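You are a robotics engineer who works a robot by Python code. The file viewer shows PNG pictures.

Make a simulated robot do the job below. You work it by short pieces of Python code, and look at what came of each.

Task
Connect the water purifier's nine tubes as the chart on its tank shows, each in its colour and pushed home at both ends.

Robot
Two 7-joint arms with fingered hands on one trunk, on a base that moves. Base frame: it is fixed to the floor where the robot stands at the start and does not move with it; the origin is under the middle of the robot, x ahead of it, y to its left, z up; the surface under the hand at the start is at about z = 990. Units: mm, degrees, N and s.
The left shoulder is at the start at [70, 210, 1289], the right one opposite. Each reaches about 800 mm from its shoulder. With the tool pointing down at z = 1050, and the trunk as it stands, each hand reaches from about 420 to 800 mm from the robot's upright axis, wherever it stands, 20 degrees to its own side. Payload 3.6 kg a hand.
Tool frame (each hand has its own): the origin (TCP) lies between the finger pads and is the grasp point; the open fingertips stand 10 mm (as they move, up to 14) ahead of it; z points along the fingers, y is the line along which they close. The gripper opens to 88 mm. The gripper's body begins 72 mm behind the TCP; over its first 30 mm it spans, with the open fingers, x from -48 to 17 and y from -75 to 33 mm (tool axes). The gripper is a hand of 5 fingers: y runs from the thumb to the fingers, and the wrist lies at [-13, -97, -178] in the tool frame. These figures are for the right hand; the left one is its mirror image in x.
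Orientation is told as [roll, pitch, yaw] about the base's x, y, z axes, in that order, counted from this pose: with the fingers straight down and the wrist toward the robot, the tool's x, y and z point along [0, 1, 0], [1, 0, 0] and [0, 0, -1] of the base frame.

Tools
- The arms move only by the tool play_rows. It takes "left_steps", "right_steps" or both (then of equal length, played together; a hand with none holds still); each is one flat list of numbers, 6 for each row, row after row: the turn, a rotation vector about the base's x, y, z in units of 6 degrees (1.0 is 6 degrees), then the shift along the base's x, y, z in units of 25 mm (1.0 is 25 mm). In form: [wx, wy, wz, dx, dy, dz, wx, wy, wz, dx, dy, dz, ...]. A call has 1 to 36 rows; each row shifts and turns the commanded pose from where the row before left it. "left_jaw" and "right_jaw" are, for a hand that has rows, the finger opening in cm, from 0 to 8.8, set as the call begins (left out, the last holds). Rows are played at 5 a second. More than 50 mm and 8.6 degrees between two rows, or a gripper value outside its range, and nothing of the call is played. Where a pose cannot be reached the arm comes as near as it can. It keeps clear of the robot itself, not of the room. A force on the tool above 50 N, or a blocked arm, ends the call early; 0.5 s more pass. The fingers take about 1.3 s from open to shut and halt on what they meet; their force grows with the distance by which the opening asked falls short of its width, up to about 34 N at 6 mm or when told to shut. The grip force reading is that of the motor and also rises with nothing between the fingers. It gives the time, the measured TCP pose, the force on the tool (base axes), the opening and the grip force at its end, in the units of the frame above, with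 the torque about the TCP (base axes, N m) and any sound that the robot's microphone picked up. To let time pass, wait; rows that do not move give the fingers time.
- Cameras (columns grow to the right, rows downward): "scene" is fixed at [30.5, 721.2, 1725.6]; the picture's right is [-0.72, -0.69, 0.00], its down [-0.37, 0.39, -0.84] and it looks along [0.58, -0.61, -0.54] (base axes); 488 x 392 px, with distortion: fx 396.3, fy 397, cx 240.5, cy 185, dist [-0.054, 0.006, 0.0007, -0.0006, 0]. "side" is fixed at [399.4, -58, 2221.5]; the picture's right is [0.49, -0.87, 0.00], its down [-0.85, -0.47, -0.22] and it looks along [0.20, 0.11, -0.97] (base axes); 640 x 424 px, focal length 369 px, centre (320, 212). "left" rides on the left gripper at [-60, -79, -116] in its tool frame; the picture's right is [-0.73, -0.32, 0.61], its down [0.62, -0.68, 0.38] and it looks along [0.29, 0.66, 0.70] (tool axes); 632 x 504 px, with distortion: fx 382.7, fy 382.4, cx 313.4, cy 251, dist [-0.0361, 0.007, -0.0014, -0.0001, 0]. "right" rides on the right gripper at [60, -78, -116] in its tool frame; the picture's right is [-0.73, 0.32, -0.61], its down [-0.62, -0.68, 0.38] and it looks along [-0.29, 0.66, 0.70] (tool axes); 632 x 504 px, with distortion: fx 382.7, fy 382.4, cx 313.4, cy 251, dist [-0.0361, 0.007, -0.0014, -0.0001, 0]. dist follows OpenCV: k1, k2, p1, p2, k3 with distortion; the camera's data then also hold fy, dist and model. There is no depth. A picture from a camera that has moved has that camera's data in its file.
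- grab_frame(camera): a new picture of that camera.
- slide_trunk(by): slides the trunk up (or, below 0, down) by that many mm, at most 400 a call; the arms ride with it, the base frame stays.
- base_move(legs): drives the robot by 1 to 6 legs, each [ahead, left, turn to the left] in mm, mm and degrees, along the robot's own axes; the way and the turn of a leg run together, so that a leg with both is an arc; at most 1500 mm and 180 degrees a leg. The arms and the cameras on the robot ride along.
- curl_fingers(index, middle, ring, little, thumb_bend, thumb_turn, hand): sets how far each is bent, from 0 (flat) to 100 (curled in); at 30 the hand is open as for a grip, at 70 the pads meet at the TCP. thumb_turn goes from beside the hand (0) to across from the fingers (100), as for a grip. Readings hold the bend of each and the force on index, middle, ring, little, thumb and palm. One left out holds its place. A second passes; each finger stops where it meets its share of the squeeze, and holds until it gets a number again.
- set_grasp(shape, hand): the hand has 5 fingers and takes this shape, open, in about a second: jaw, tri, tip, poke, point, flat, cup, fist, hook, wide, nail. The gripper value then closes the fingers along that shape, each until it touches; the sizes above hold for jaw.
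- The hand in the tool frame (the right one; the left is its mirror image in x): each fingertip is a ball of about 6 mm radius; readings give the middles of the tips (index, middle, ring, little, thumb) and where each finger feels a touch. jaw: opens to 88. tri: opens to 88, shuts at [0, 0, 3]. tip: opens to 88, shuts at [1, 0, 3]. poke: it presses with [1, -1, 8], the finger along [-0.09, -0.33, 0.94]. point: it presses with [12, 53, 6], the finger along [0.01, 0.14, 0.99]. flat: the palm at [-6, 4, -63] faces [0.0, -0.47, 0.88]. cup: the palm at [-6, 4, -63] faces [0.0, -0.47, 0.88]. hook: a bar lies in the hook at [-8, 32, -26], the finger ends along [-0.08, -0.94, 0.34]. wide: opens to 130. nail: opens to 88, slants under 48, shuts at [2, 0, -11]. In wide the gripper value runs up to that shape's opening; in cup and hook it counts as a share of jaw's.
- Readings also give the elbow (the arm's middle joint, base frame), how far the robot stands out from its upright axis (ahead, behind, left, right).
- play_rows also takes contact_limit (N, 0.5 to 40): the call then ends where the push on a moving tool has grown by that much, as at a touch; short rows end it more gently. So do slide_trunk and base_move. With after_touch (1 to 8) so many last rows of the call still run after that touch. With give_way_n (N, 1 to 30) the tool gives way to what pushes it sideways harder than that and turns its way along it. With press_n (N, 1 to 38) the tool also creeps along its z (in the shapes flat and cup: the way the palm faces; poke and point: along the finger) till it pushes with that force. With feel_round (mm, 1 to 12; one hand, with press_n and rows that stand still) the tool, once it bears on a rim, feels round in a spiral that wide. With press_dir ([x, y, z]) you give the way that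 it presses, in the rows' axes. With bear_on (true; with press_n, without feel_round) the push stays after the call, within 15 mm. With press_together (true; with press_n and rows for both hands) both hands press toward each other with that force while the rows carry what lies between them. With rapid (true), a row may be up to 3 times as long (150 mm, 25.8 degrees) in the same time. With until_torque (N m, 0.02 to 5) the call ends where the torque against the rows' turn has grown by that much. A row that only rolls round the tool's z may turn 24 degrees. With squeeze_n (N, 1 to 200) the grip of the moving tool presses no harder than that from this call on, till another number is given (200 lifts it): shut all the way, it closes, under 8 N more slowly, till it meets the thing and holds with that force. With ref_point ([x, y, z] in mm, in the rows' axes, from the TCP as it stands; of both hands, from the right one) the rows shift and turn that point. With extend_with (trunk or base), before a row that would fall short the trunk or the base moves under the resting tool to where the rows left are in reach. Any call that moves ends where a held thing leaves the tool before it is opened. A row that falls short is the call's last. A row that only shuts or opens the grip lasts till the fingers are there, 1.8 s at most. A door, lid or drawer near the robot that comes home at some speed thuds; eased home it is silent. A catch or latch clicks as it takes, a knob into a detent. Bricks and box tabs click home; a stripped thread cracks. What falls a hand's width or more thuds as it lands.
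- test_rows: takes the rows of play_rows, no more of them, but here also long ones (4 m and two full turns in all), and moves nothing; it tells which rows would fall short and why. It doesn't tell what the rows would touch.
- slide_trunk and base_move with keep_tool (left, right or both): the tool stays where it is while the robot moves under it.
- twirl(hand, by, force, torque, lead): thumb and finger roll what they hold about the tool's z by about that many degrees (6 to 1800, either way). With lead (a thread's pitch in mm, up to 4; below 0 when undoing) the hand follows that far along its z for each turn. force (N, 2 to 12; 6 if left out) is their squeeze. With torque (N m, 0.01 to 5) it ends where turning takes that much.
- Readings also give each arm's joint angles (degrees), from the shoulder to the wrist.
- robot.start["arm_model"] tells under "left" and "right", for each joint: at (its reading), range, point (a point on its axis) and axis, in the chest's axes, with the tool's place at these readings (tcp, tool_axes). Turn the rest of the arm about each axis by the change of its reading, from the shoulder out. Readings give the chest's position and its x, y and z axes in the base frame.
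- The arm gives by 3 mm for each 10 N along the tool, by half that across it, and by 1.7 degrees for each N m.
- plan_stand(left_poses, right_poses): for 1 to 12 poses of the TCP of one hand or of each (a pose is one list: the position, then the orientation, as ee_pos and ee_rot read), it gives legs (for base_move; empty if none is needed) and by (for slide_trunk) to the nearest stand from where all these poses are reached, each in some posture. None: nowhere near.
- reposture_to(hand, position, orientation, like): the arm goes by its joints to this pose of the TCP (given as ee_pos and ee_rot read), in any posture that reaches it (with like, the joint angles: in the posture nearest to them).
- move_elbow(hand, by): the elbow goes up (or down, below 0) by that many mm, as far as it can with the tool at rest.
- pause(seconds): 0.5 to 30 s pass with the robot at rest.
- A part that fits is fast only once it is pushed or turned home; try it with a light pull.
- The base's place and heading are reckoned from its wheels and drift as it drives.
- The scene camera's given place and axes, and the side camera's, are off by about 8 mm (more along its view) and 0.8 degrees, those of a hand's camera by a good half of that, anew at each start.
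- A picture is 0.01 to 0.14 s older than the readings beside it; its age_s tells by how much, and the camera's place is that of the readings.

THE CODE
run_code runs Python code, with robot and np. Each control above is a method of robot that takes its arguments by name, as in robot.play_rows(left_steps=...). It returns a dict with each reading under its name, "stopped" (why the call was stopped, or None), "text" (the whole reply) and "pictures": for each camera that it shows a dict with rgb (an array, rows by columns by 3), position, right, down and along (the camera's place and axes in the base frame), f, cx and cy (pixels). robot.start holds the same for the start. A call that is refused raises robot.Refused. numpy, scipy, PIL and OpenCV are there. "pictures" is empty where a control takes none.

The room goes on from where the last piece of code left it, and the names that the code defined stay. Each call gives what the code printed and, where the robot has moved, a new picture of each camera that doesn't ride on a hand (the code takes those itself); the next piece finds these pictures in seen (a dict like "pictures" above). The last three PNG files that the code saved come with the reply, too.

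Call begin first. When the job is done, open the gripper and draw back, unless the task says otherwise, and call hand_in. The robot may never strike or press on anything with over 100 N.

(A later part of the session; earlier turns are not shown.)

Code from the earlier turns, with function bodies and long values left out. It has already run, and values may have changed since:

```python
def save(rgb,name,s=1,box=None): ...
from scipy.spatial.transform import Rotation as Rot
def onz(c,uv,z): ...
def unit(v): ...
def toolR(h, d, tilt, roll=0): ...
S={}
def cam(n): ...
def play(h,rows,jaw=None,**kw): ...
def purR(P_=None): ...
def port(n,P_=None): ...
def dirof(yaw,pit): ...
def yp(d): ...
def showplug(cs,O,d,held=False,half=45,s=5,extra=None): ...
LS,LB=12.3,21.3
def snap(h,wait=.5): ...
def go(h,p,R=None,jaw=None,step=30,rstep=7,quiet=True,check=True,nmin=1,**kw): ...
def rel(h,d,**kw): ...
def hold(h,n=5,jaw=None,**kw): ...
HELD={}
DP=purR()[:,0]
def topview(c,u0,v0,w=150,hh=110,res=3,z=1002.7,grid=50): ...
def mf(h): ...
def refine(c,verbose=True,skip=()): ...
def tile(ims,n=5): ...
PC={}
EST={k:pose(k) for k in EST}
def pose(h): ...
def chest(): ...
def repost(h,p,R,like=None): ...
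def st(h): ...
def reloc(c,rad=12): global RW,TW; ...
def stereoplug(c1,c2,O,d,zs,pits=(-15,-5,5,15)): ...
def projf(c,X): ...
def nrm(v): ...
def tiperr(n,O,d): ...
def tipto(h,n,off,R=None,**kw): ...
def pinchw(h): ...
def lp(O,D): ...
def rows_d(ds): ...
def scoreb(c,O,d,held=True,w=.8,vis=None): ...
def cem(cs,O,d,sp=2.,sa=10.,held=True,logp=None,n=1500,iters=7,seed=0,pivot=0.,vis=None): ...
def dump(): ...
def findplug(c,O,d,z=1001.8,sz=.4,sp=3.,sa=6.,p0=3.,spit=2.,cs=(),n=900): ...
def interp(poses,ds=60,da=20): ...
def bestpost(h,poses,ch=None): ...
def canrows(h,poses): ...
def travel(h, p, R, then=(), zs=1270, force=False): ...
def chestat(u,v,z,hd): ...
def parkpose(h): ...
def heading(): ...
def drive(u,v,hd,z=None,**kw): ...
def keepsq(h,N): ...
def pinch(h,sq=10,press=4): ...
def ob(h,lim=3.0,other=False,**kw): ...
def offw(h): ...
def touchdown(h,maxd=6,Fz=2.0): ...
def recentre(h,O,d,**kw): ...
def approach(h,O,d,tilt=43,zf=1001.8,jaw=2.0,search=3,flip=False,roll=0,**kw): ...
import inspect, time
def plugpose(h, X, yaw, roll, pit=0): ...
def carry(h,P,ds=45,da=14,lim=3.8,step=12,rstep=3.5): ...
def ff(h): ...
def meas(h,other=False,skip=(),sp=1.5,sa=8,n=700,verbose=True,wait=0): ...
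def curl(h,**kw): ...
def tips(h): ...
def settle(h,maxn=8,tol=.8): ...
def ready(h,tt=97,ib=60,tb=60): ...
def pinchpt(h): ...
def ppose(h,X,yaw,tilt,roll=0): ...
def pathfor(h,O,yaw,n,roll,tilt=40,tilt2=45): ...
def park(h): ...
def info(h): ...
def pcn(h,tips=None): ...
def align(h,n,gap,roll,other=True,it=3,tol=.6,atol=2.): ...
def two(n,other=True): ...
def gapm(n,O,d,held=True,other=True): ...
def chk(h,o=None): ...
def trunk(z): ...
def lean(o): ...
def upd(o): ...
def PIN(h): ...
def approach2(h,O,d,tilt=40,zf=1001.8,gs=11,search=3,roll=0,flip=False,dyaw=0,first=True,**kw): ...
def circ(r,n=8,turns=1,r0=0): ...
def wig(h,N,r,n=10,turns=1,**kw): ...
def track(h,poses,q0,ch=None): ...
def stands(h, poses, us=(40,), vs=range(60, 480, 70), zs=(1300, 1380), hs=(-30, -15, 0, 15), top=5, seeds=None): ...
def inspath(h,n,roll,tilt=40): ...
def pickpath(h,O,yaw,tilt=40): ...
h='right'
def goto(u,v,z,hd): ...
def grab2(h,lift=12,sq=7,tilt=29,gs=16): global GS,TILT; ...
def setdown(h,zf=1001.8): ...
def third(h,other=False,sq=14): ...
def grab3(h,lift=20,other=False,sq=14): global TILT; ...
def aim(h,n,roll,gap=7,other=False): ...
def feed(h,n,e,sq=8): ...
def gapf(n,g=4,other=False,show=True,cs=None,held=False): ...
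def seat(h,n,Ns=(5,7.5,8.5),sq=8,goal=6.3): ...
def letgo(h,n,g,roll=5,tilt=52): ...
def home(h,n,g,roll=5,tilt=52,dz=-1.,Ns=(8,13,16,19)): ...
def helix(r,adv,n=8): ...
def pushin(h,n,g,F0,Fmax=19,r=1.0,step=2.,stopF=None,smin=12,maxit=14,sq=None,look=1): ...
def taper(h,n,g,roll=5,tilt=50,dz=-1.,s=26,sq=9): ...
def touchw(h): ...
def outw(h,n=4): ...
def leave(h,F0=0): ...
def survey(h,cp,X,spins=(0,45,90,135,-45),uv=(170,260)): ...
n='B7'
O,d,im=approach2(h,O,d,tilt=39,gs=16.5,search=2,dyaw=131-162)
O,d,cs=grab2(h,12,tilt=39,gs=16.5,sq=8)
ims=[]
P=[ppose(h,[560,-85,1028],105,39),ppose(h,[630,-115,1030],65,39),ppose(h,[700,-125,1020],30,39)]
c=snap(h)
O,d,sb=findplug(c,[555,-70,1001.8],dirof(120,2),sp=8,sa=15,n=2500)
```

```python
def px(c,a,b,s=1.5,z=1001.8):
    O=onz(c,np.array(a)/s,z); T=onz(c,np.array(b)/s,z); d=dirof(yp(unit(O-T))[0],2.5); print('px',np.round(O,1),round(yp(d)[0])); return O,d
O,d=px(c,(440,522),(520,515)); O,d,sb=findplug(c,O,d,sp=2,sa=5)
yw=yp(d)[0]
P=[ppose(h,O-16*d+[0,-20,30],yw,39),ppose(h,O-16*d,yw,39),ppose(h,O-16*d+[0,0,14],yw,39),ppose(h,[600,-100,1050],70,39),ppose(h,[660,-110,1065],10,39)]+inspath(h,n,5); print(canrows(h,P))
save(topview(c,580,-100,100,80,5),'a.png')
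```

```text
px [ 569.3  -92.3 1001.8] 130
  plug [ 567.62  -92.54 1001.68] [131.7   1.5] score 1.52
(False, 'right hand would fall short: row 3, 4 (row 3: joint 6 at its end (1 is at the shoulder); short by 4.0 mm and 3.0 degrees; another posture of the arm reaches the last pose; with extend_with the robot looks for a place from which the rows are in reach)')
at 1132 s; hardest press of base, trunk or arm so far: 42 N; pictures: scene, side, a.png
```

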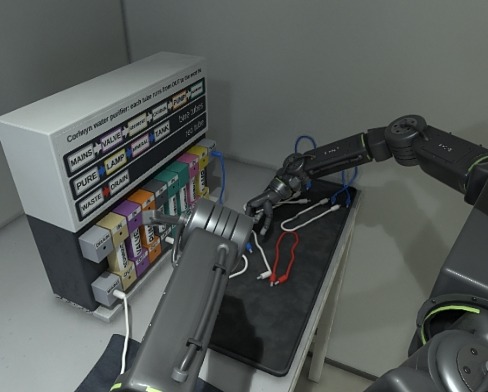

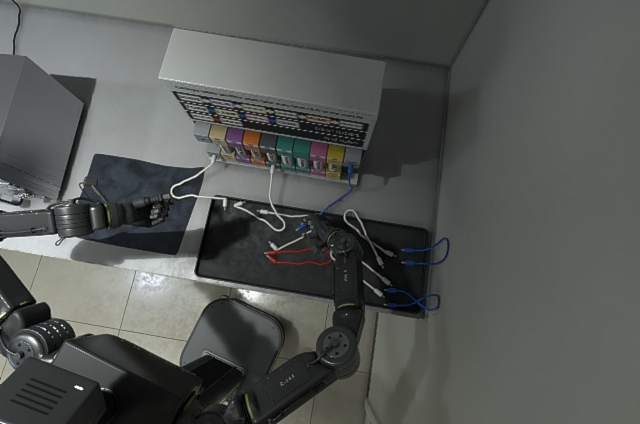

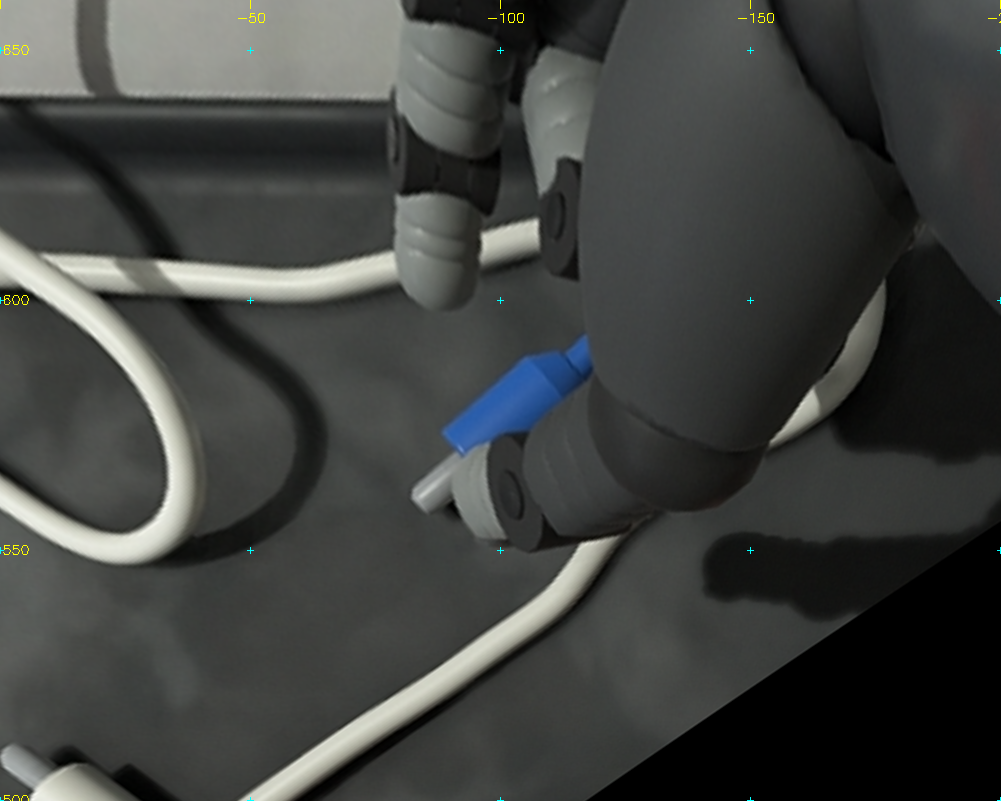

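```python
ims=[]
for dy in (0,-5,-10,-15):
    yw=yp(d)[0]+dy; dd=dirof(yw,0); P=[ppose(h,O-16*d-dd*22+[0,0,24],yw,33),ppose(h,O-16*d,yw,33)]; ok,t=canrows(h,P); print(dy,t[:90])
    if ok: break
O,d,im=approach2(h,O,d,tilt=33,gs=16.5,search=1.5,dyaw=dy-2)
O,d,cs=grab2(h,12,tilt=33,gs=16.5,sq=8); info(h); print('out by touch',outw(h))
save(im,'a.png'); save(cs[0]['rgb'],'b.png',1.5)
```

```text
0 right hand would fall short: row 3, 4 (row 3: the arm is stretched; short by 5.0 mm and 3.
-5 right hand would fall short: row 3 (row 3: the arm is stretched; short by 11.0 mm and 5.0 
-10 right hand would fall short: row 3 (row 3: the arm is stretched; short by 4.0 mm and 1.0 d
-15 every row is in reach
  plug [ 567.9   -92.71 1002.14] [133.6   3.7] score 2.24
  plug [ 568.5   -92.45 1002.  ] [133.9   2.2] score 2.11
  touch 2.0 [0.1, 0.0, 0.0, 0.0, 2.2, 0.0] [None, None, None, None, [-3.8, -18.6, 9.3]] z 1002.1
  plug [ 568.09  -93.63 1001.89] [132.9   2.9] score 2.15
  t1143 tip [ 560.5  -84.8 1016. ] yp [129.8   4.1] tilt 28.5 side -12.6 s 14.9 out 0.1 sc 1.85 ff 3.5 0.0 3.5 op 11.3
   bend [65.0, 99.0] [66.0, 100.0] I [0.3, 11.5, 2.8] M [-8.2, -3.2, -47.1] T [-0.2, -10.7, 3.8] ff [3.5, 0.0, 3.5] touch [[0.7, 7.7, 4.0], [1.4, -7.4, 2.8]]
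out by touch 1.1908255947564121
at 1144 s; hardest press of base, trunk or arm so far: 42 N; pictures: scene, side, a.png, b.png
```

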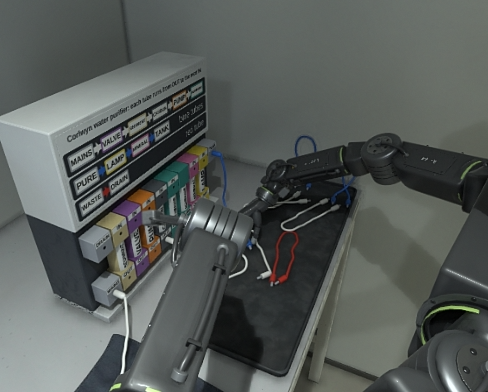

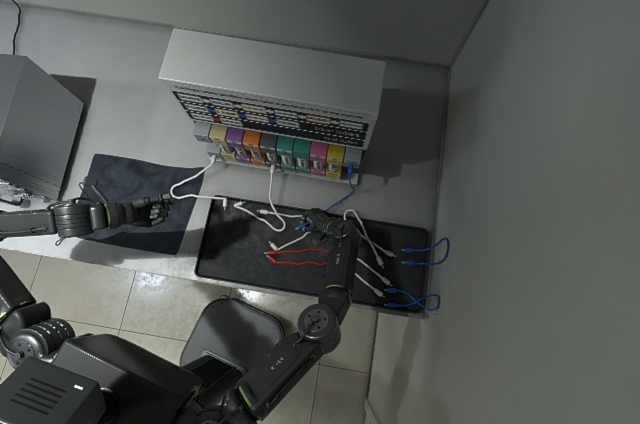

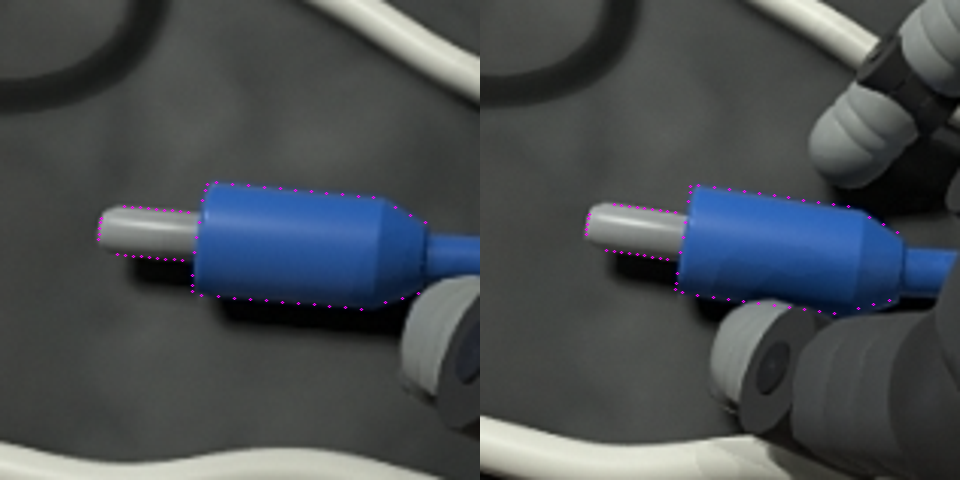

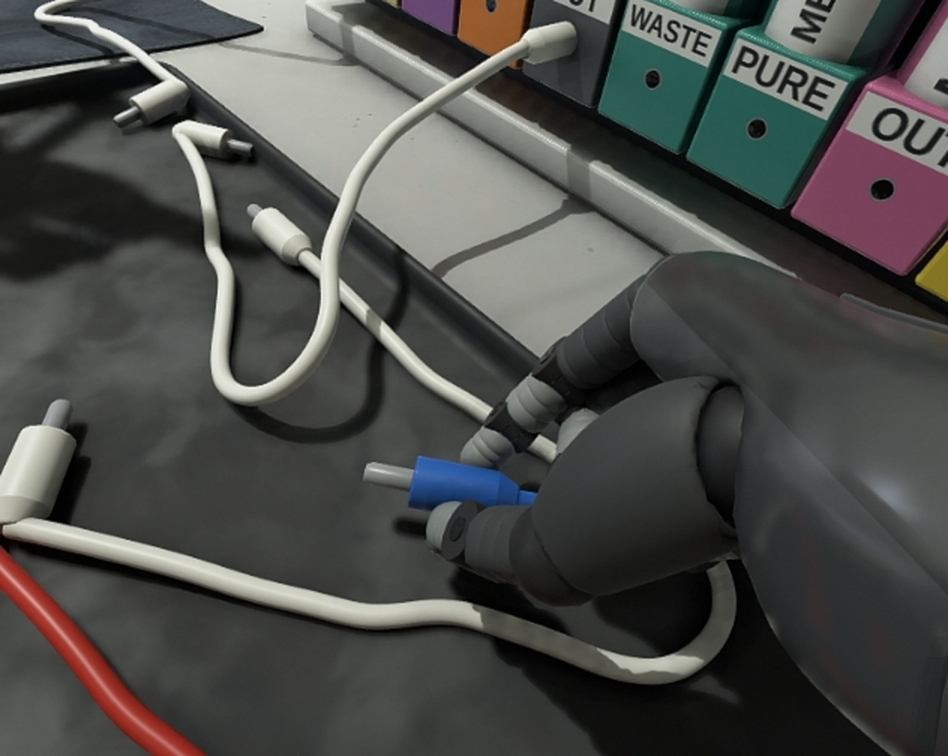

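```python
ims=[]
P=[ppose(h,[585,-105,1040],85,33),ppose(h,[630,-115,1050],40,33),ppose(h,[680,-125,1045],0,33)]; print(canrows(h,P))
O,d,cs=carry(h,P,ds=60,da=20,lim=5,step=10); info(h)
save(tile(ims,7),'a.png',.45); save(cs[0]['rgb'],'b.png',1.5)
```

```text
(True, 'every row is in reach')
  t1146 tip [ 571.8  -78.3 1028.7] yp [110.5   5.9] tilt 27.2 side -9.3 s 15.3 out 1.7 sc 1.79 ff 3.5 0.0 3.4 op 10.1
  t1148 tip [ 583.1  -76.2 1040.9] yp [94.5  5.9] tilt 26.8 side -9.7 s 15.3 out 1.6 sc 1.82 ff 3.6 0.0 3.5 op 10.1
  t1149 tip [ 604.6  -82.  1045. ] yp [79.   6.6] tilt 26.0 side -8.8 s 15.3 out 2.2 sc 2.12 ff 2.8 0.0 3.1 op 10.0
STOPPED: stopped in row 4 (right hand): the held thing left the tool; the commanded pose is now the
go right err [-8.86  2.19 -2.61] rot [0.05 0.09 9.38] q [ 100.   33. -142.   85.    9.  -11.  156.]
Traceback (most recent call last):
  File "code174", line 3, in <module>
    O,d,cs=carry(h,P,ds=60,da=20,lim=5,step=10); info(h)
           ~~~~~^^^^^^^^^^^^^^^^^^^^^^^^^^^^^^^
  File "code95", line 7, in carry
    go(h,p,R,step=step,rstep=rstep,check=False); O,d,cs=ob(h,lim,n=500)
    ~~^^^^^^^^^^^^^^^^^^^^^^^^^^^^^^^^^^^^^^^^^
RuntimeError: stopped
at 1151 s; hardest press of base, trunk or arm so far: 42 N; pictures: scene, side
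```

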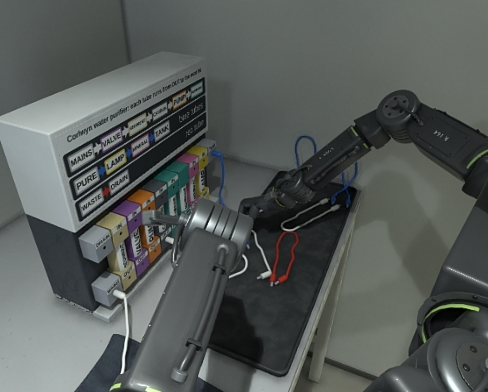

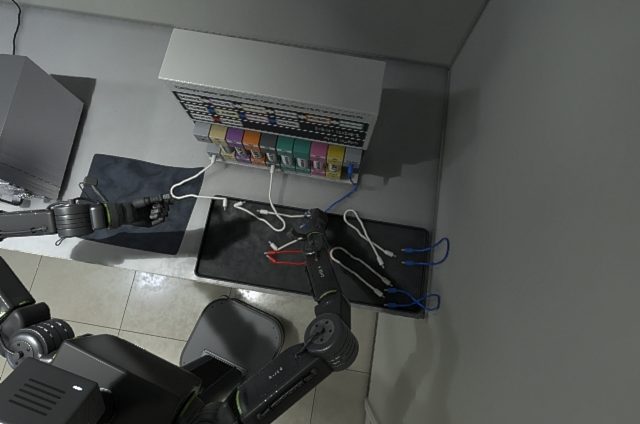

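```python
EST[h]=pose(h); hold(h,3,jaw=2.2,squeeze_n=20); rel(h,[-15,-20,20],step=20)
upd(robot.set_grasp(shape='nail',hand=h)); hold(h,6,jaw=2.3); tips(h)
c=snap(h); refine(c); save(c['rgb'],'b.png',1.5); save(topview(c,600,-110,110,80,5),'a.png')
```

```text
bend [71.0, 93.0, 95.0, 96.0, 50.0, 100.0] tips [1.7, 17.0, -11.2] [-8.0, -3.2, -39.5] [-20.9, -5.9, -46.5] [2.5, -17.7, -10.3] ff [0.1, 0.0, 0.0, 0.0, 0.1, 0.0]
refine ['B5', 'B6', 'B7', 'B8'] [ 0.28 -0.21  0.53 -0.01 -0.01 -0.  ] res 0.02
at 1159 s; hardest press of base, trunk or arm so far: 42 N; pictures: scene, side, b.png, a.png
```

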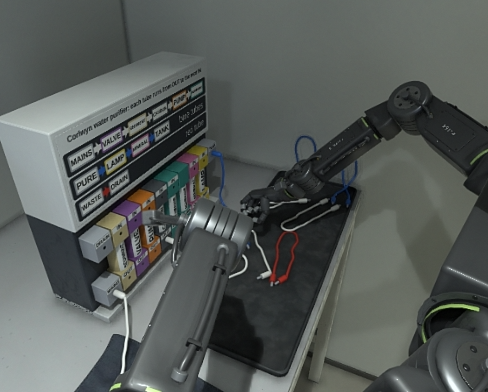

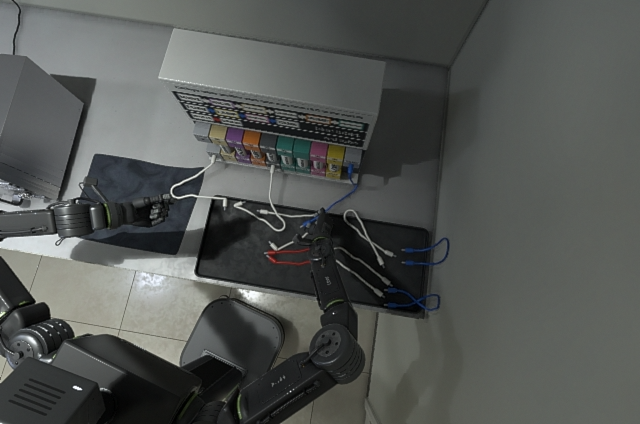

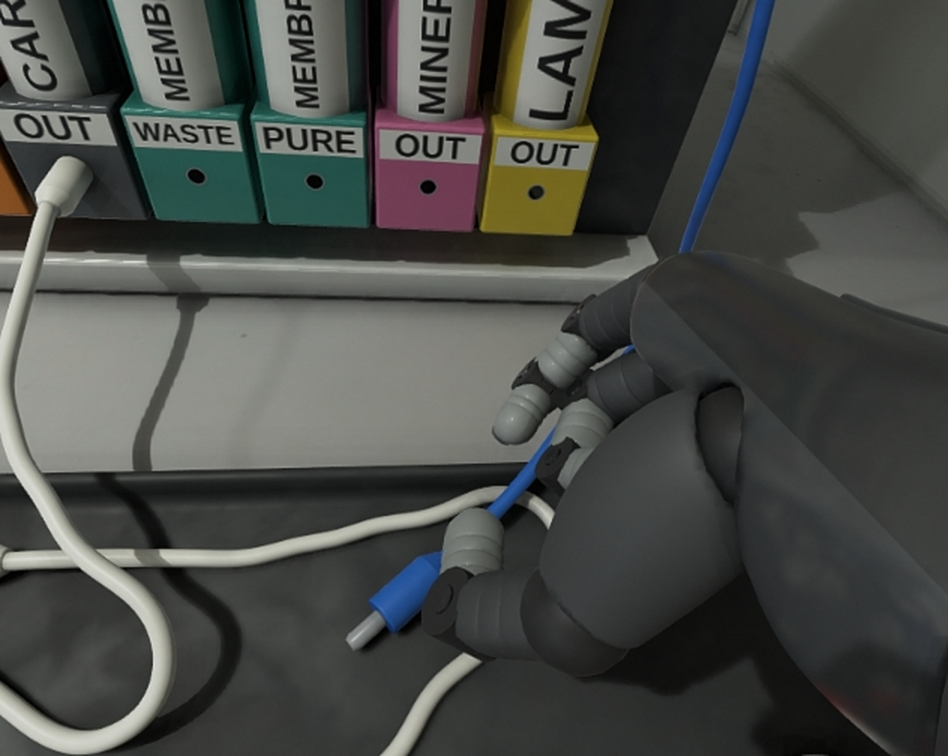

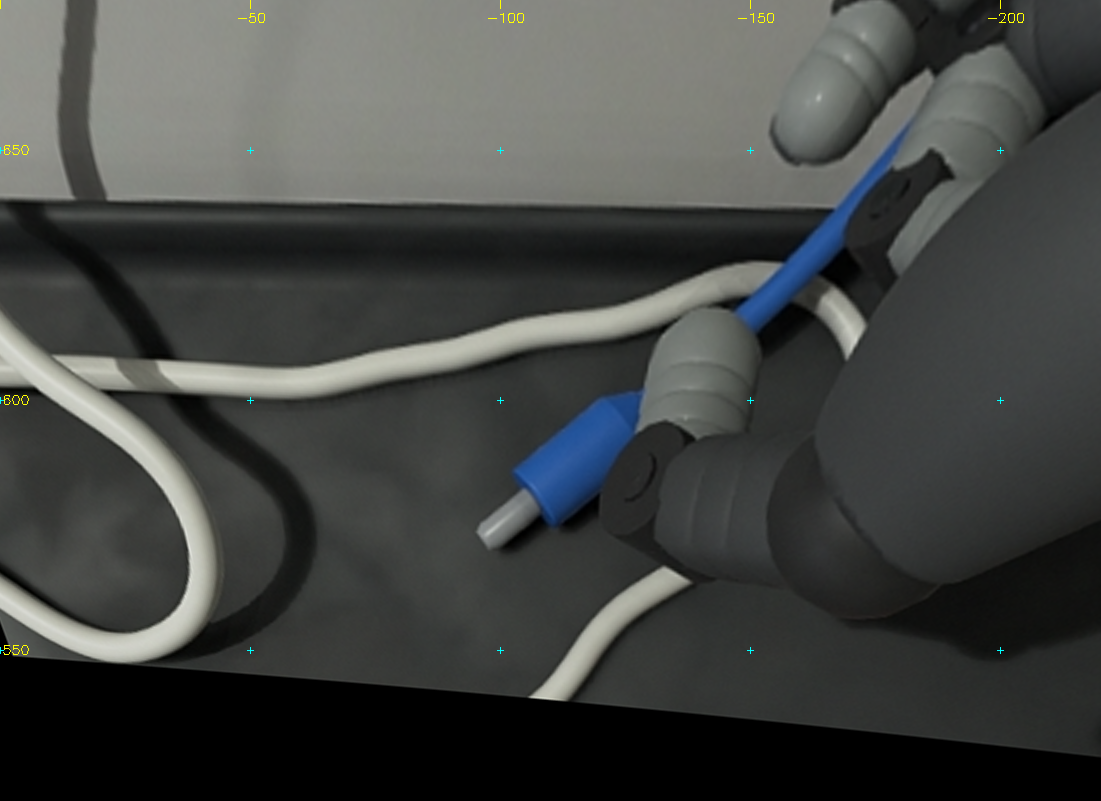

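```python
def PIN(h):
    s=1 if h=='right' else -1; sh=S[h+'_shape']
    return np.array([4.0*s,-1.,2.8]) if sh=='fingers' else np.array([2.1*s,-.3,-10.3]) if sh=='nail' else np.array([0,0,2.8])
def pcn(h,tips=None):
    tp=np.array(S[h+'_fingertips']); f=tp[0]
    if S[h+'_shape'] in('tri','fingers') and S[h+'_finger forces'][1]>.5 and tp[1][2]>-12: f=(tp[0]+tp[1])/2
    return (f+tp[4])/2,unit(f-tp[4])
O,d,sb=findplug(c,[580.5,-107,1001.8],dirof(132,2),sp=2,sa=4); ims=[]
for tl in (22,):
  for dy in (0,-5,-10,-15,-20,-25):
    yw=yp(d)[0]+dy; dd=dirof(yw,0); P=[ppose(h,O-16*d-dd*22+[0,0,24],yw,tl),ppose(h,O-16*d,yw,tl)]; ok,t=canrows(h,P); print(tl,dy,t[:120])
    if ok: break
```

```text
plug [ 580.19 -106.39 1001.77] [130.3   1.9] score 1.92
22 0 right hand would fall short: row 8 (row 8: the arm is stretched; short by 6.0 mm and 6.0 degrees; the last pose is in re
22 -5 every row is in reach
at 1159 s; hardest press of base, trunk or arm so far: 42 N; pictures: scene, side
```

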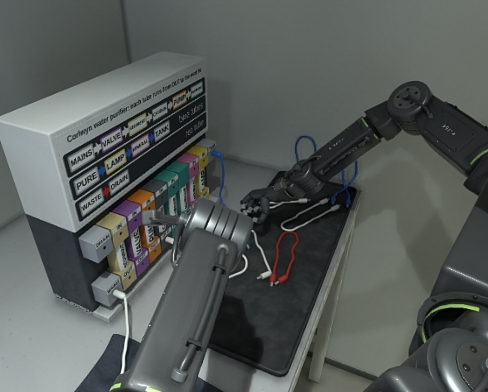

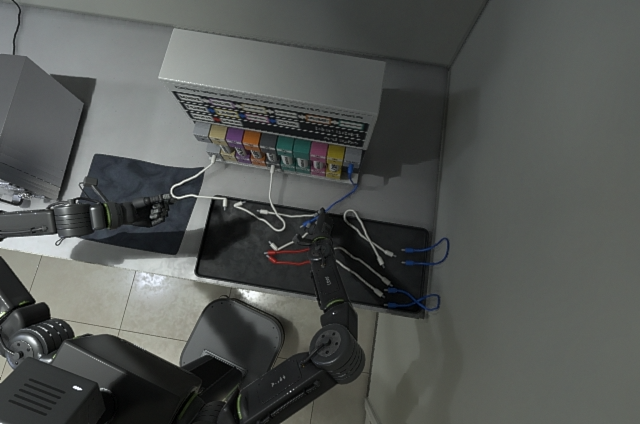

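```python
hold(h,3,jaw=2.0)
O,d,im=approach2(h,O,d,tilt=17,gs=14,search=1.5,dyaw=-10)
info(h); save(im,'a.png')
O,d,cs=grab2(h,12,tilt=17,gs=14,sq=8); info(h); print('out by touch',outw(h))
save(cs[0]['rgb'],'b.png',4,(200,230,440,430))
```

```text
plug [ 580.89 -106.14 1001.88] [131.1   2. ] score 2.08
  plug [ 581.45 -106.18 1001.91] [132.5   1.8] score 1.89
  touch 3.4 [0.1, 0.1, 0.0, 0.0, 0.0, 0.1] None z 1003.0
  plug [ 581.61 -106.18 1001.81] [132.4   1.4] score 2.01
   bend [71.0, 93.0] [50.0, 100.0] I [1.7, 15.5, -9.5] M [-7.0, -3.0, -38.7] T [1.5, -16.1, -11.0] ff [0.1, 0.1, 0.0] touch []
  t1169 tip [ 574.6  -95.6 1011.9] yp [123.3  -6.5] tilt 23.6 side -1.1 s 14.3 out 0.2 sc 1.73 ff 6.4 0.1 6.3 op 9.9
   bend [74.0, 100.0] [50.0, 100.0] I [2.9, 10.3, -10.8] M [-6.8, -2.1, -49.5] T [2.2, -11.9, -12.6] ff [6.4, 0.1, 6.3] touch [[1.3, 5.9, -11.0], [2.2, -7.9, -12.0]]
out by touch 0.6094746503508084
at 1171 s; hardest press of base, trunk or arm so far: 42 N; pictures: scene, side, a.png, b.png
```

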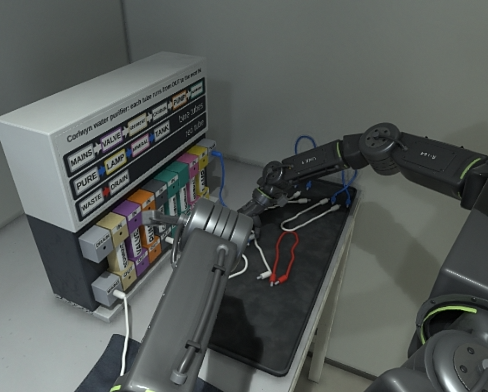

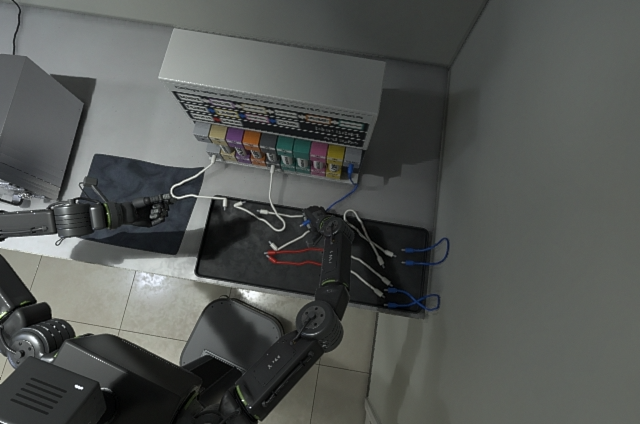

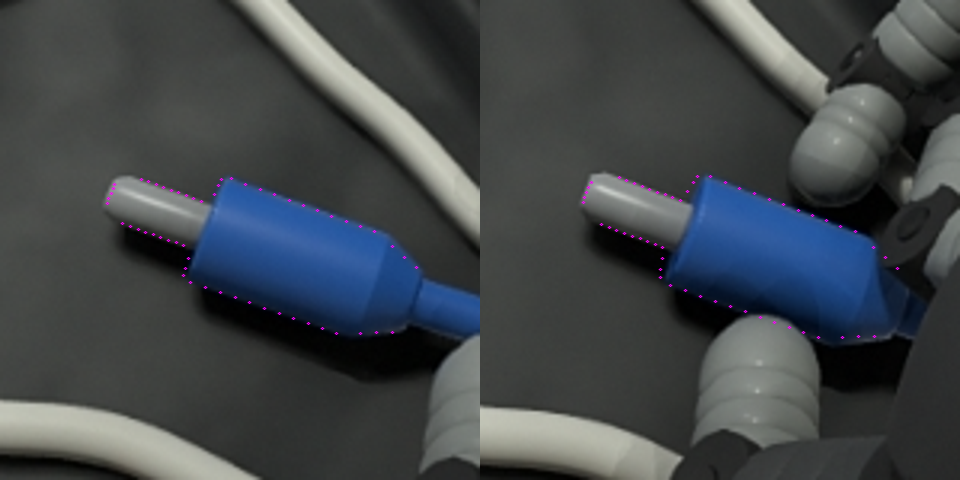

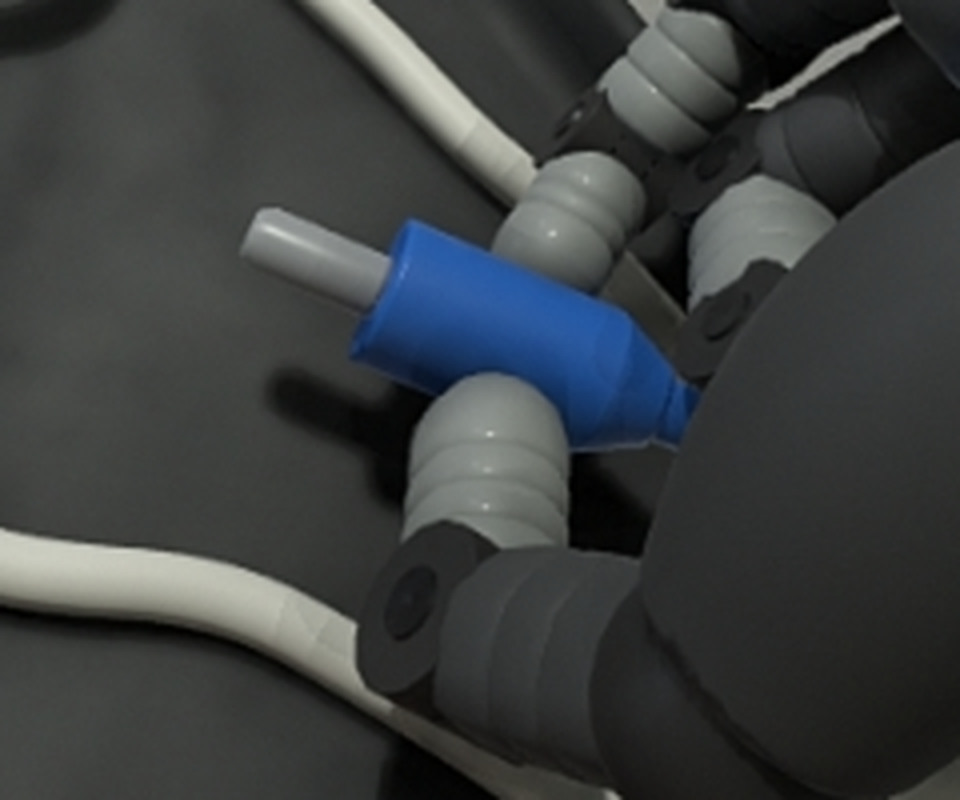

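```python
ims=[]
P=[ppose(h,[590,-110,1050],90,24),ppose(h,[625,-115,1065],40,24),ppose(h,[675,-125,1060],0,24)]; print(canrows(h,P))
O,d,cs=carry(h,P,ds=60,da=15,lim=4,step=10); info(h); st(h)
save(tile(ims,5),'a.png',.6); save(cs[0]['rgb'],'b.png',1.5)
```

```text
(False, 'right hand would fall short: row 6, 7, 8, 9, 10, 11, 12, 13, 14, 15 (row 6: joint 3, 7 at its end (1 is at the shoulder); short by 6.0 mm and 8.0 degrees; another posture of the arm reaches the last pose; with extend_with the robot looks for a place from which the rows are in reach)')
  t1172 tip [ 579.9  -89.9 1024.5] yp [111.9  -3.8] tilt 22.9 side -0.3 s 14.4 out 1.1 sc 1.81 ff 6.4 0.1 6.2 op 9.9
  t1174 tip [ 583.4  -86.4 1039.7] yp [102.9  -2.5] tilt 24.2 side -2.2 s 14.4 out 0.1 sc 1.74 ff 6.4 0.0 6.4 op 10.2
  t1175 tip [ 588.1  -83.9 1051.4] yp [92.1 -0.3] tilt 24.2 side -2.0 s 14.2 out -0.3 sc 2.12 ff 6.3 0.0 6.3 op 10.2
go right err [-1.06  1.22 -1.59] rot [ 0.28 -0.15  3.28] q [ 103.   29. -147.   80.   -5.    1.  158.]
  t1176 tip [ 599.9  -84.7 1053.2] yp [82.9  0.1] tilt 24.2 side -2.1 s 14.3 out 0.3 sc 2.14 ff 6.4 0.0 6.3 op 10.2
go right err [-1.74 -2.91 -7.84] rot [ 1.93 -1.74 11.2 ] q [ 102.   29. -146.   80.   -3.   -2.  159.]
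  t1177 tip [ 611.   -91.1 1050.3] yp [74.9 -2.6] tilt 29.1 side 1.1 s 13.6 out 0.5 sc 1.56 ff 6.4 0.1 6.3 op 10.2
  t1179 tip [ 628.9  -91.9 1063.3] yp [58.3  3.5] tilt 20.5 side -5.7 s 14.4 out 0.3 sc 1.56 ff 6.3 0.1 6.2 op 10.2
  t1181 tip [ 643.5  -95.7 1068. ] yp [45.4  5.6] tilt 18.3 side -5.3 s 14.0 out 0.3 sc 1.58 ff 6.4 0.1 6.3 op 10.1
  t1183 tip [ 664.9 -105.  1066.8] yp [31.2  4.4] tilt 19.8 side -4.9 s 14.1 out 0.3 sc 1.61 ff 6.5 0.0 6.3 op 10.1
  t1184 tip [ 683.1 -114.  1063.3] yp [16.2 -0.5] tilt 24.3 side -2.7 s 14.6 out -0.4 sc 1.58 ff 6.4 0.1 6.3 op 9.7
  t1186 tip [ 701.  -123.3 1060.6] yp [ 2.7 -1.1] tilt 25.0 side -2.7 s 14.2 out 0.4 sc 1.44 ff 6.3 0.1 6.3 op 9.7
   bend [74.0, 100.0] [50.0, 100.0] I [2.9, 10.3, -10.8] M [-6.8, -2.1, -49.5] T [2.2, -11.6, -12.2] ff [6.3, 0.1, 6.3] touch [[2.5, 5.2, -10.9], [2.8, -8.3, -10.1]]
right p [ 677.19 -124.58 1050.1 ] q [  84.    9. -115.   51.   56.  -70.  141.] elb [ 332. -115. 1323.] F [ 1.15 -0.63  0.4 ] open 9.7 grip 8.0
at 1186 s; hardest press of base, trunk or arm so far: 42 N; pictures: scene, side, a.png, b.png
```

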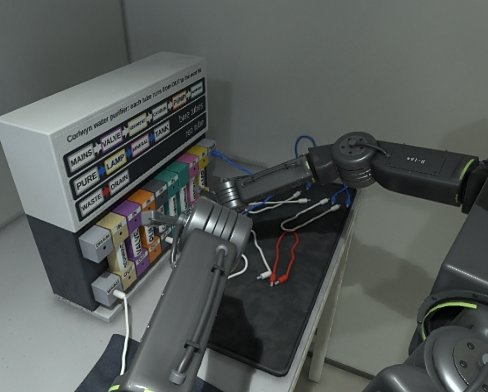

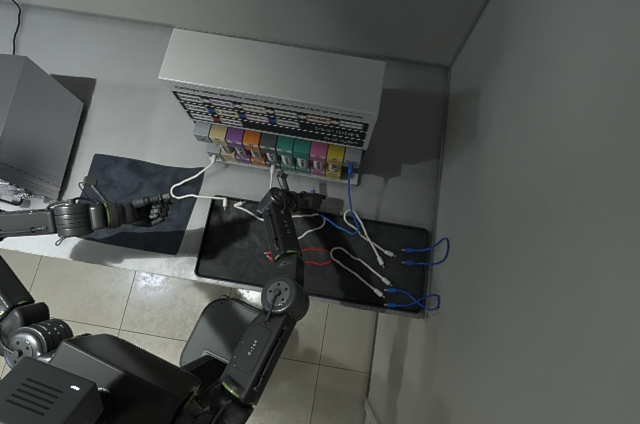

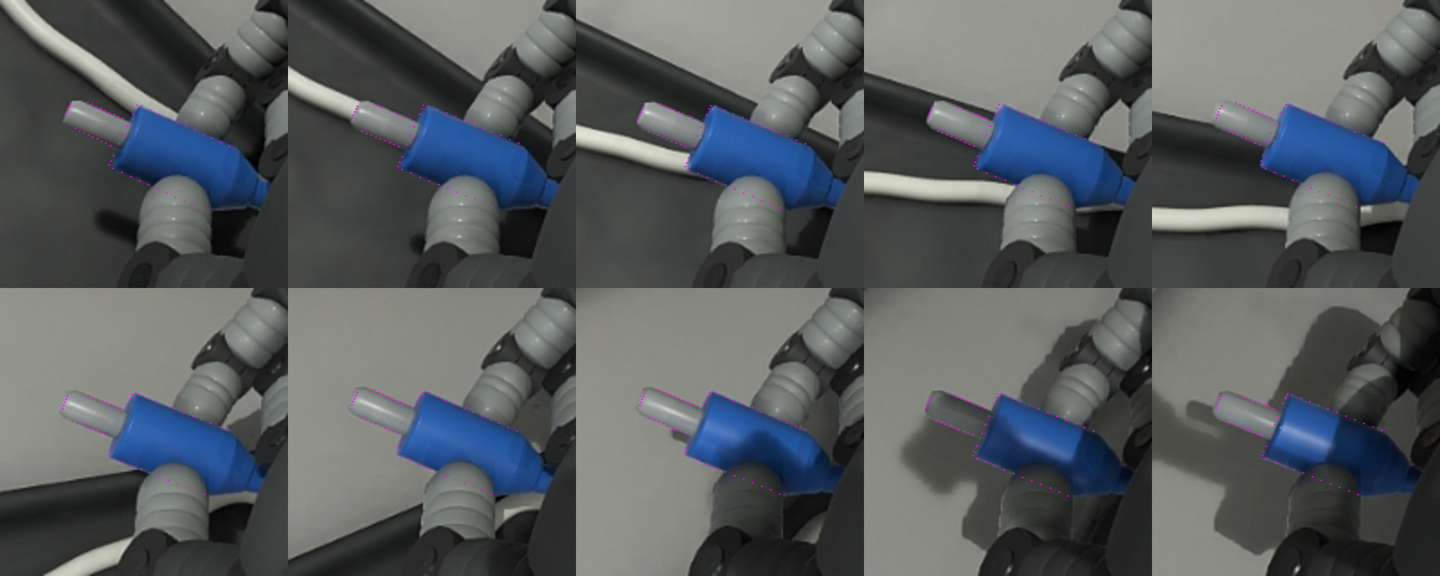

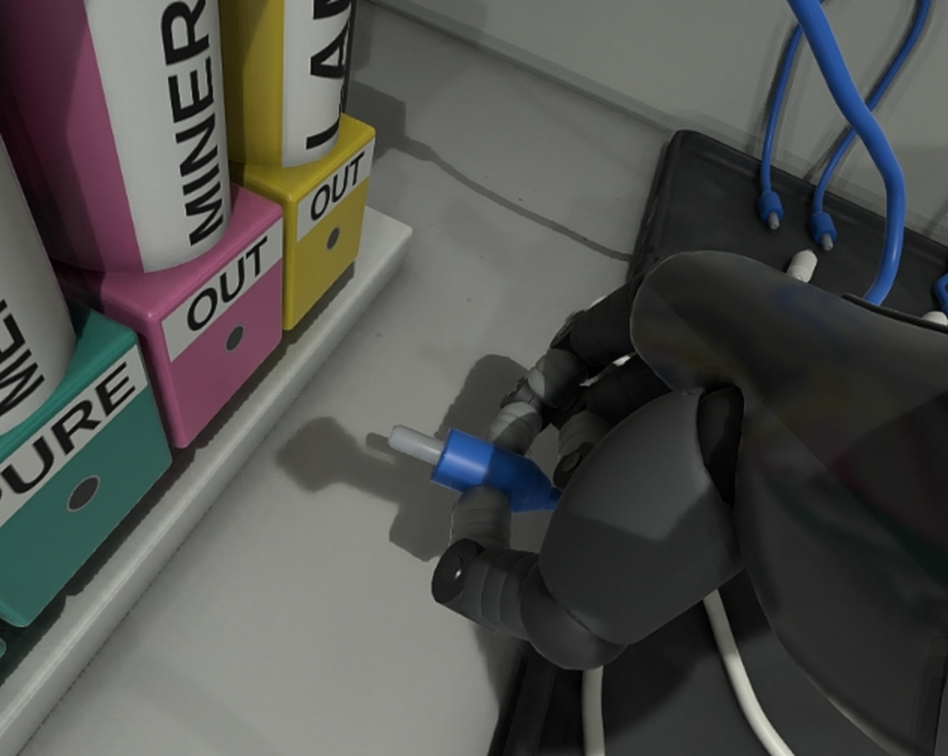

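```python
def reltilt(h):
    Ot,dt=HELD[h]; s=1 if h=='right' else -1; return np.degrees(np.arctan2(dt[2],s*dt[0]))
def camu(h,p,R): return (p+R@np.array([60 if h=='right' else -60,-78,-116])-port('B4'))@DP
def inspose(h,n,gap,roll,up=0):
    Ot,dt=HELD[h]; D=dirof(yp(DP)[0],up)
    R=toolR(h,D,reltilt(h),roll); a=R@dt; R=Rot.from_rotvec(np.cross(a,D)).as_matrix()@R
    return port(n)-DP*gap-R@(Ot+LS*dt),R
def needup(h,n,roll):
    lim=-21 if n[0]=='B' else 10
    for up in range(0,17):
        if camu(h,*inspose(h,n,-6.5,roll,up))<lim: break
    return up
def aim(h,n,roll,gap=7,other=False,up=0):
    for k in range(3):
        p,R=inspose(h,n,gap,roll,up); go(h,p,R,step=6,rstep=2.5); hold(h,2)
        O,d,cs=ob(h,6,other=other,sp=.8,sa=3); e=tiperr(n,O,d); a=yp(purR().T@d)-np.array([0,up])
        if np.hypot(e[1],e[2])<1.6 and np.hypot(*a)<4: break
    print('  aim',np.round(e,1),np.round(a,1),'cam u %.1f'%camu(h,*EST[h])); return e
n='B7'
for roll in (0,8,16):
    up=needup(h,n,roll); print(roll,up,canrows(h,[inspose(h,n,25,roll,up),inspose(h,n,-7,roll,up),ppose(h,port(n)-DP*28,-1.4,45,roll)]))
```

```text
0 7 (False, 'right hand would fall short: row 3 (row 3: the arm is stretched; short by 15.0 mm and 0.0 degrees; another posture of the arm reaches the last pose; with extend_with the robot looks for a place from which the rows are in reach)')
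8 6 (False, 'right hand would fall short: row 3 (row 3: the arm is stretched; short by 12.0 mm and 0.0 degrees; another posture of the arm reaches the last pose; with extend_with the robot looks for a place from which the rows are in reach)')
16 6 (False, 'right hand would fall short: row 4 (row 4: the arm is stretched; short by 9.0 mm and 0.0 degrees; another posture of the arm reaches the last pose; with extend_with the robot looks for a place from which the rows are in reach)')
at 1186 s; hardest press of base, trunk or arm so far: 42 N; pictures: scene, side
```

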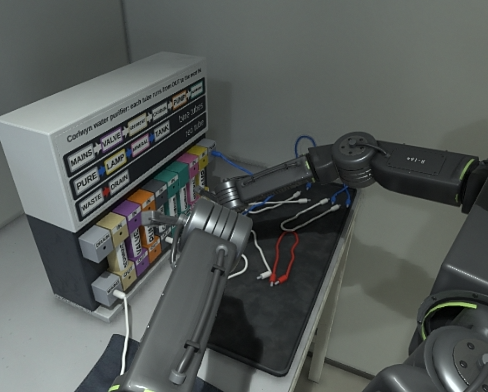

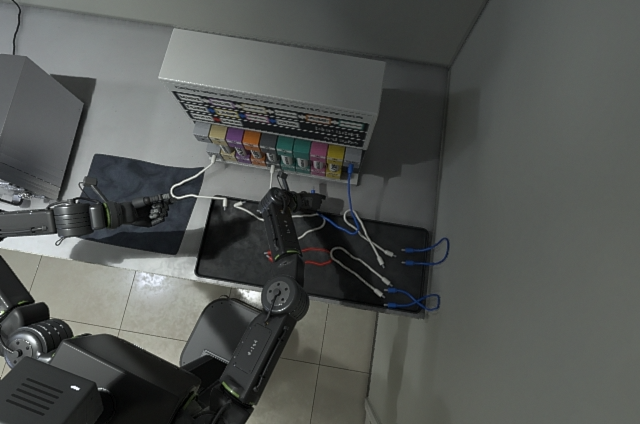

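```python
def turn(a,keep=None,fw=0,lf=0):
    kw={'keep_tool':keep} if keep else {}
    upd(robot.base_move(legs=[[float(fw),float(lf),float(a)]],contact_limit=15,**kw))
    for k in EST: EST[k]=pose(k)
    print('chest',np.round(chest()[0]),round(heading(),1))
turn(15,'right'); chk(h); c=snap(h); reloc(c); ims=[]; O,d,cs=ob(h,5)
roll=5; up=needup(h,n,roll); ok,t=canrows(h,[inspose(h,n,25,roll,up),inspose(h,n,-7,roll,up),ppose(h,port(n)-DP*28,-1.4,45,roll)]); print(up,t)
if ok:
    go(h,*inspose(h,n,22,roll,up),step=10,rstep=3); O,d,cs=ob(h,5); up=needup(h,n,roll)
    e=aim(h,n,roll,up=up); save(ims[-1],'a.png'); save(cam(h)['rgb'],'b.png',1.5)
```

```text
chest [  40.  207. 1371.] -0.7
reloc 3 [-0.15 -0.61 -0.18  0.    0.    0.24] res 0.01 chest [  38.88  204.27 1371.  ]
  t1189 tip [ 699.2 -125.7 1060.2] yp [ 2.6 -1. ] tilt 25.0 side -2.8 s 14.2 out 0.5 sc 1.45 ff 6.3 0.0 6.3 op 9.7
6 every row is in reach
  t1191 tip [ 726.5 -128.4 1060.3] yp [-1.6  6.7] tilt 24.2 side -2.6 s 14.7 out 1.0 sc 1.30 ff 6.3 0.0 6.2 op 9.7
  t1192 tip [ 741.6 -128.1 1061.8] yp [-0.7  6.4] tilt 25.0 side -3.5 s 14.3 out 0.0 sc 1.25 ff 6.2 0.0 6.3 op 9.7
  t1194 tip [ 742.6 -130.5 1059.5] yp [-1.5  7.3] tilt 24.6 side -3.1 s 14.4 out 0.5 sc 1.29 ff 6.4 0.0 6.2 op 9.7
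  aim [-6.3 -1.  -1.1] [-0.1  0.2] cam u -35.8
at 1194 s; hardest press of base, trunk or arm so far: 42 N; pictures: scene, side, a.png, b.png
```

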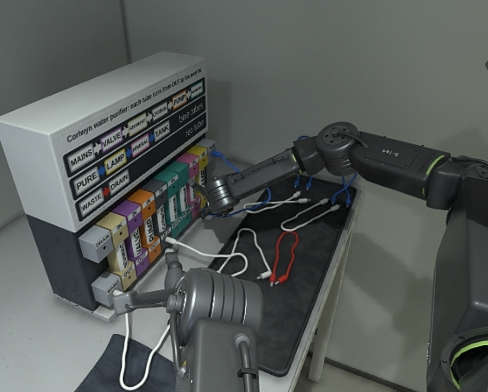

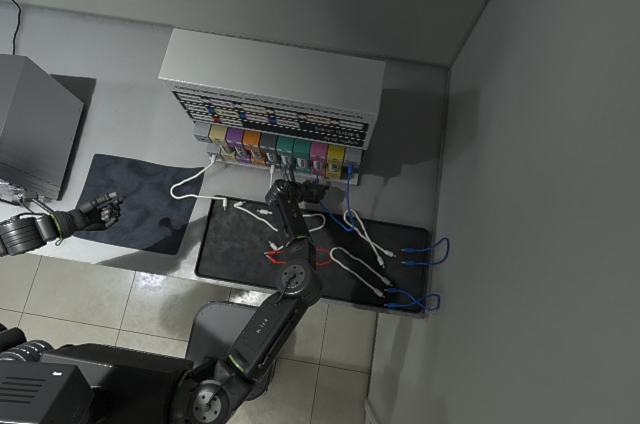

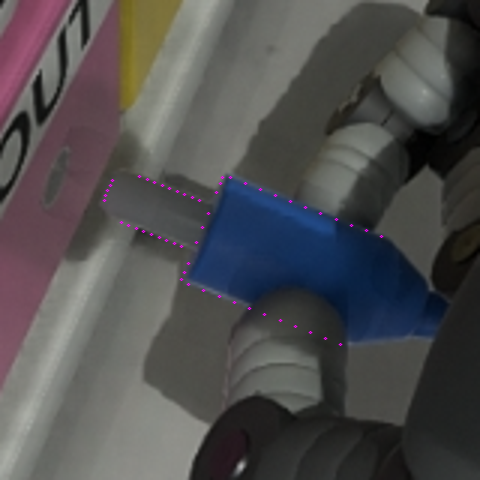

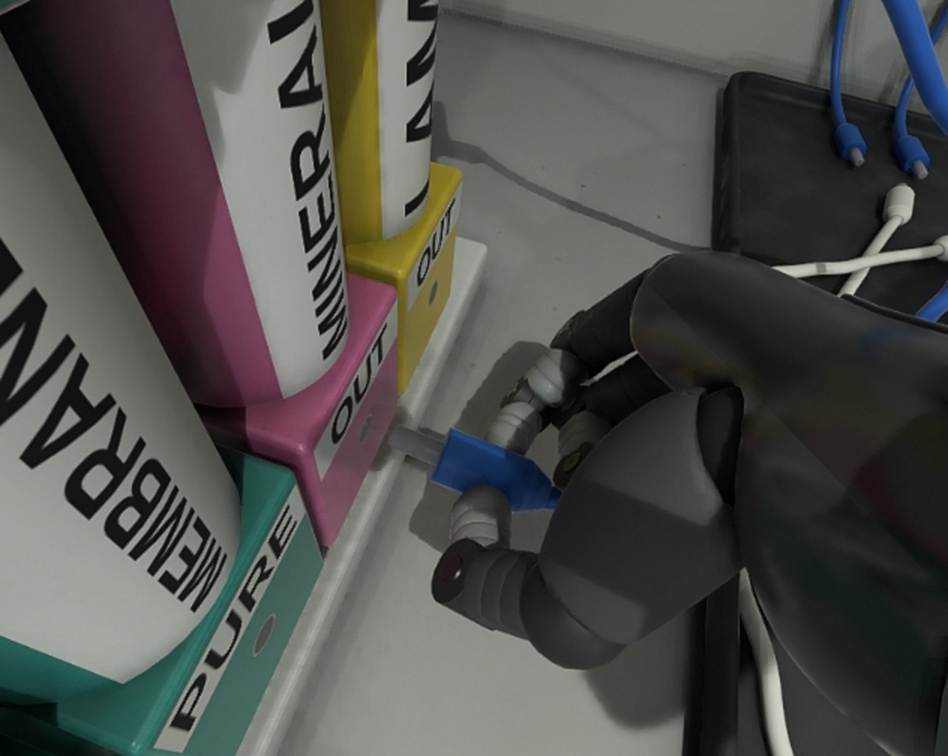

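```python
ims=[]
adv=feed(h,n,e*[1,.6,.6])
if adv>2:
    Ot,dt=HELD[h]; L=(Ot-PC[h])@dt+LS-2
    play(h,rows_d([[0,0,L*np.sin(np.radians(up))/4]]*4)+[[0]*6]*3); print(mf(h))
    g=seat(h,n,goal=6.8)
save(tile(ims,3),'a.png',.8)
```

```text
adv -0.6 [-0.2  0.1 -0.1]
   adv 0.8 [-0.  -0.2 -0.3]
   adv 2.2 [-0.8 -0.6 -0.4]
   adv 3.6 [-2.4 -0.6 -0.5]
[-2.36 -0.35 -1.18]
   wig adv 2.4 F [-4.2 -0.4 -1.2] []
   gap 7.3 [-0.4  2.8] sc 1.73 s 13.6 ff 6.4 6.1
   wig adv 3.3 F [-6.5 -0.1 -0.3] []
   gap 5.3 [3.5 4.4] sc 1.80 s 12.6 ff 6.4 6.5
at 1208 s; hardest press of base, trunk or arm so far: 42 N; pictures: scene, side, a.png
```

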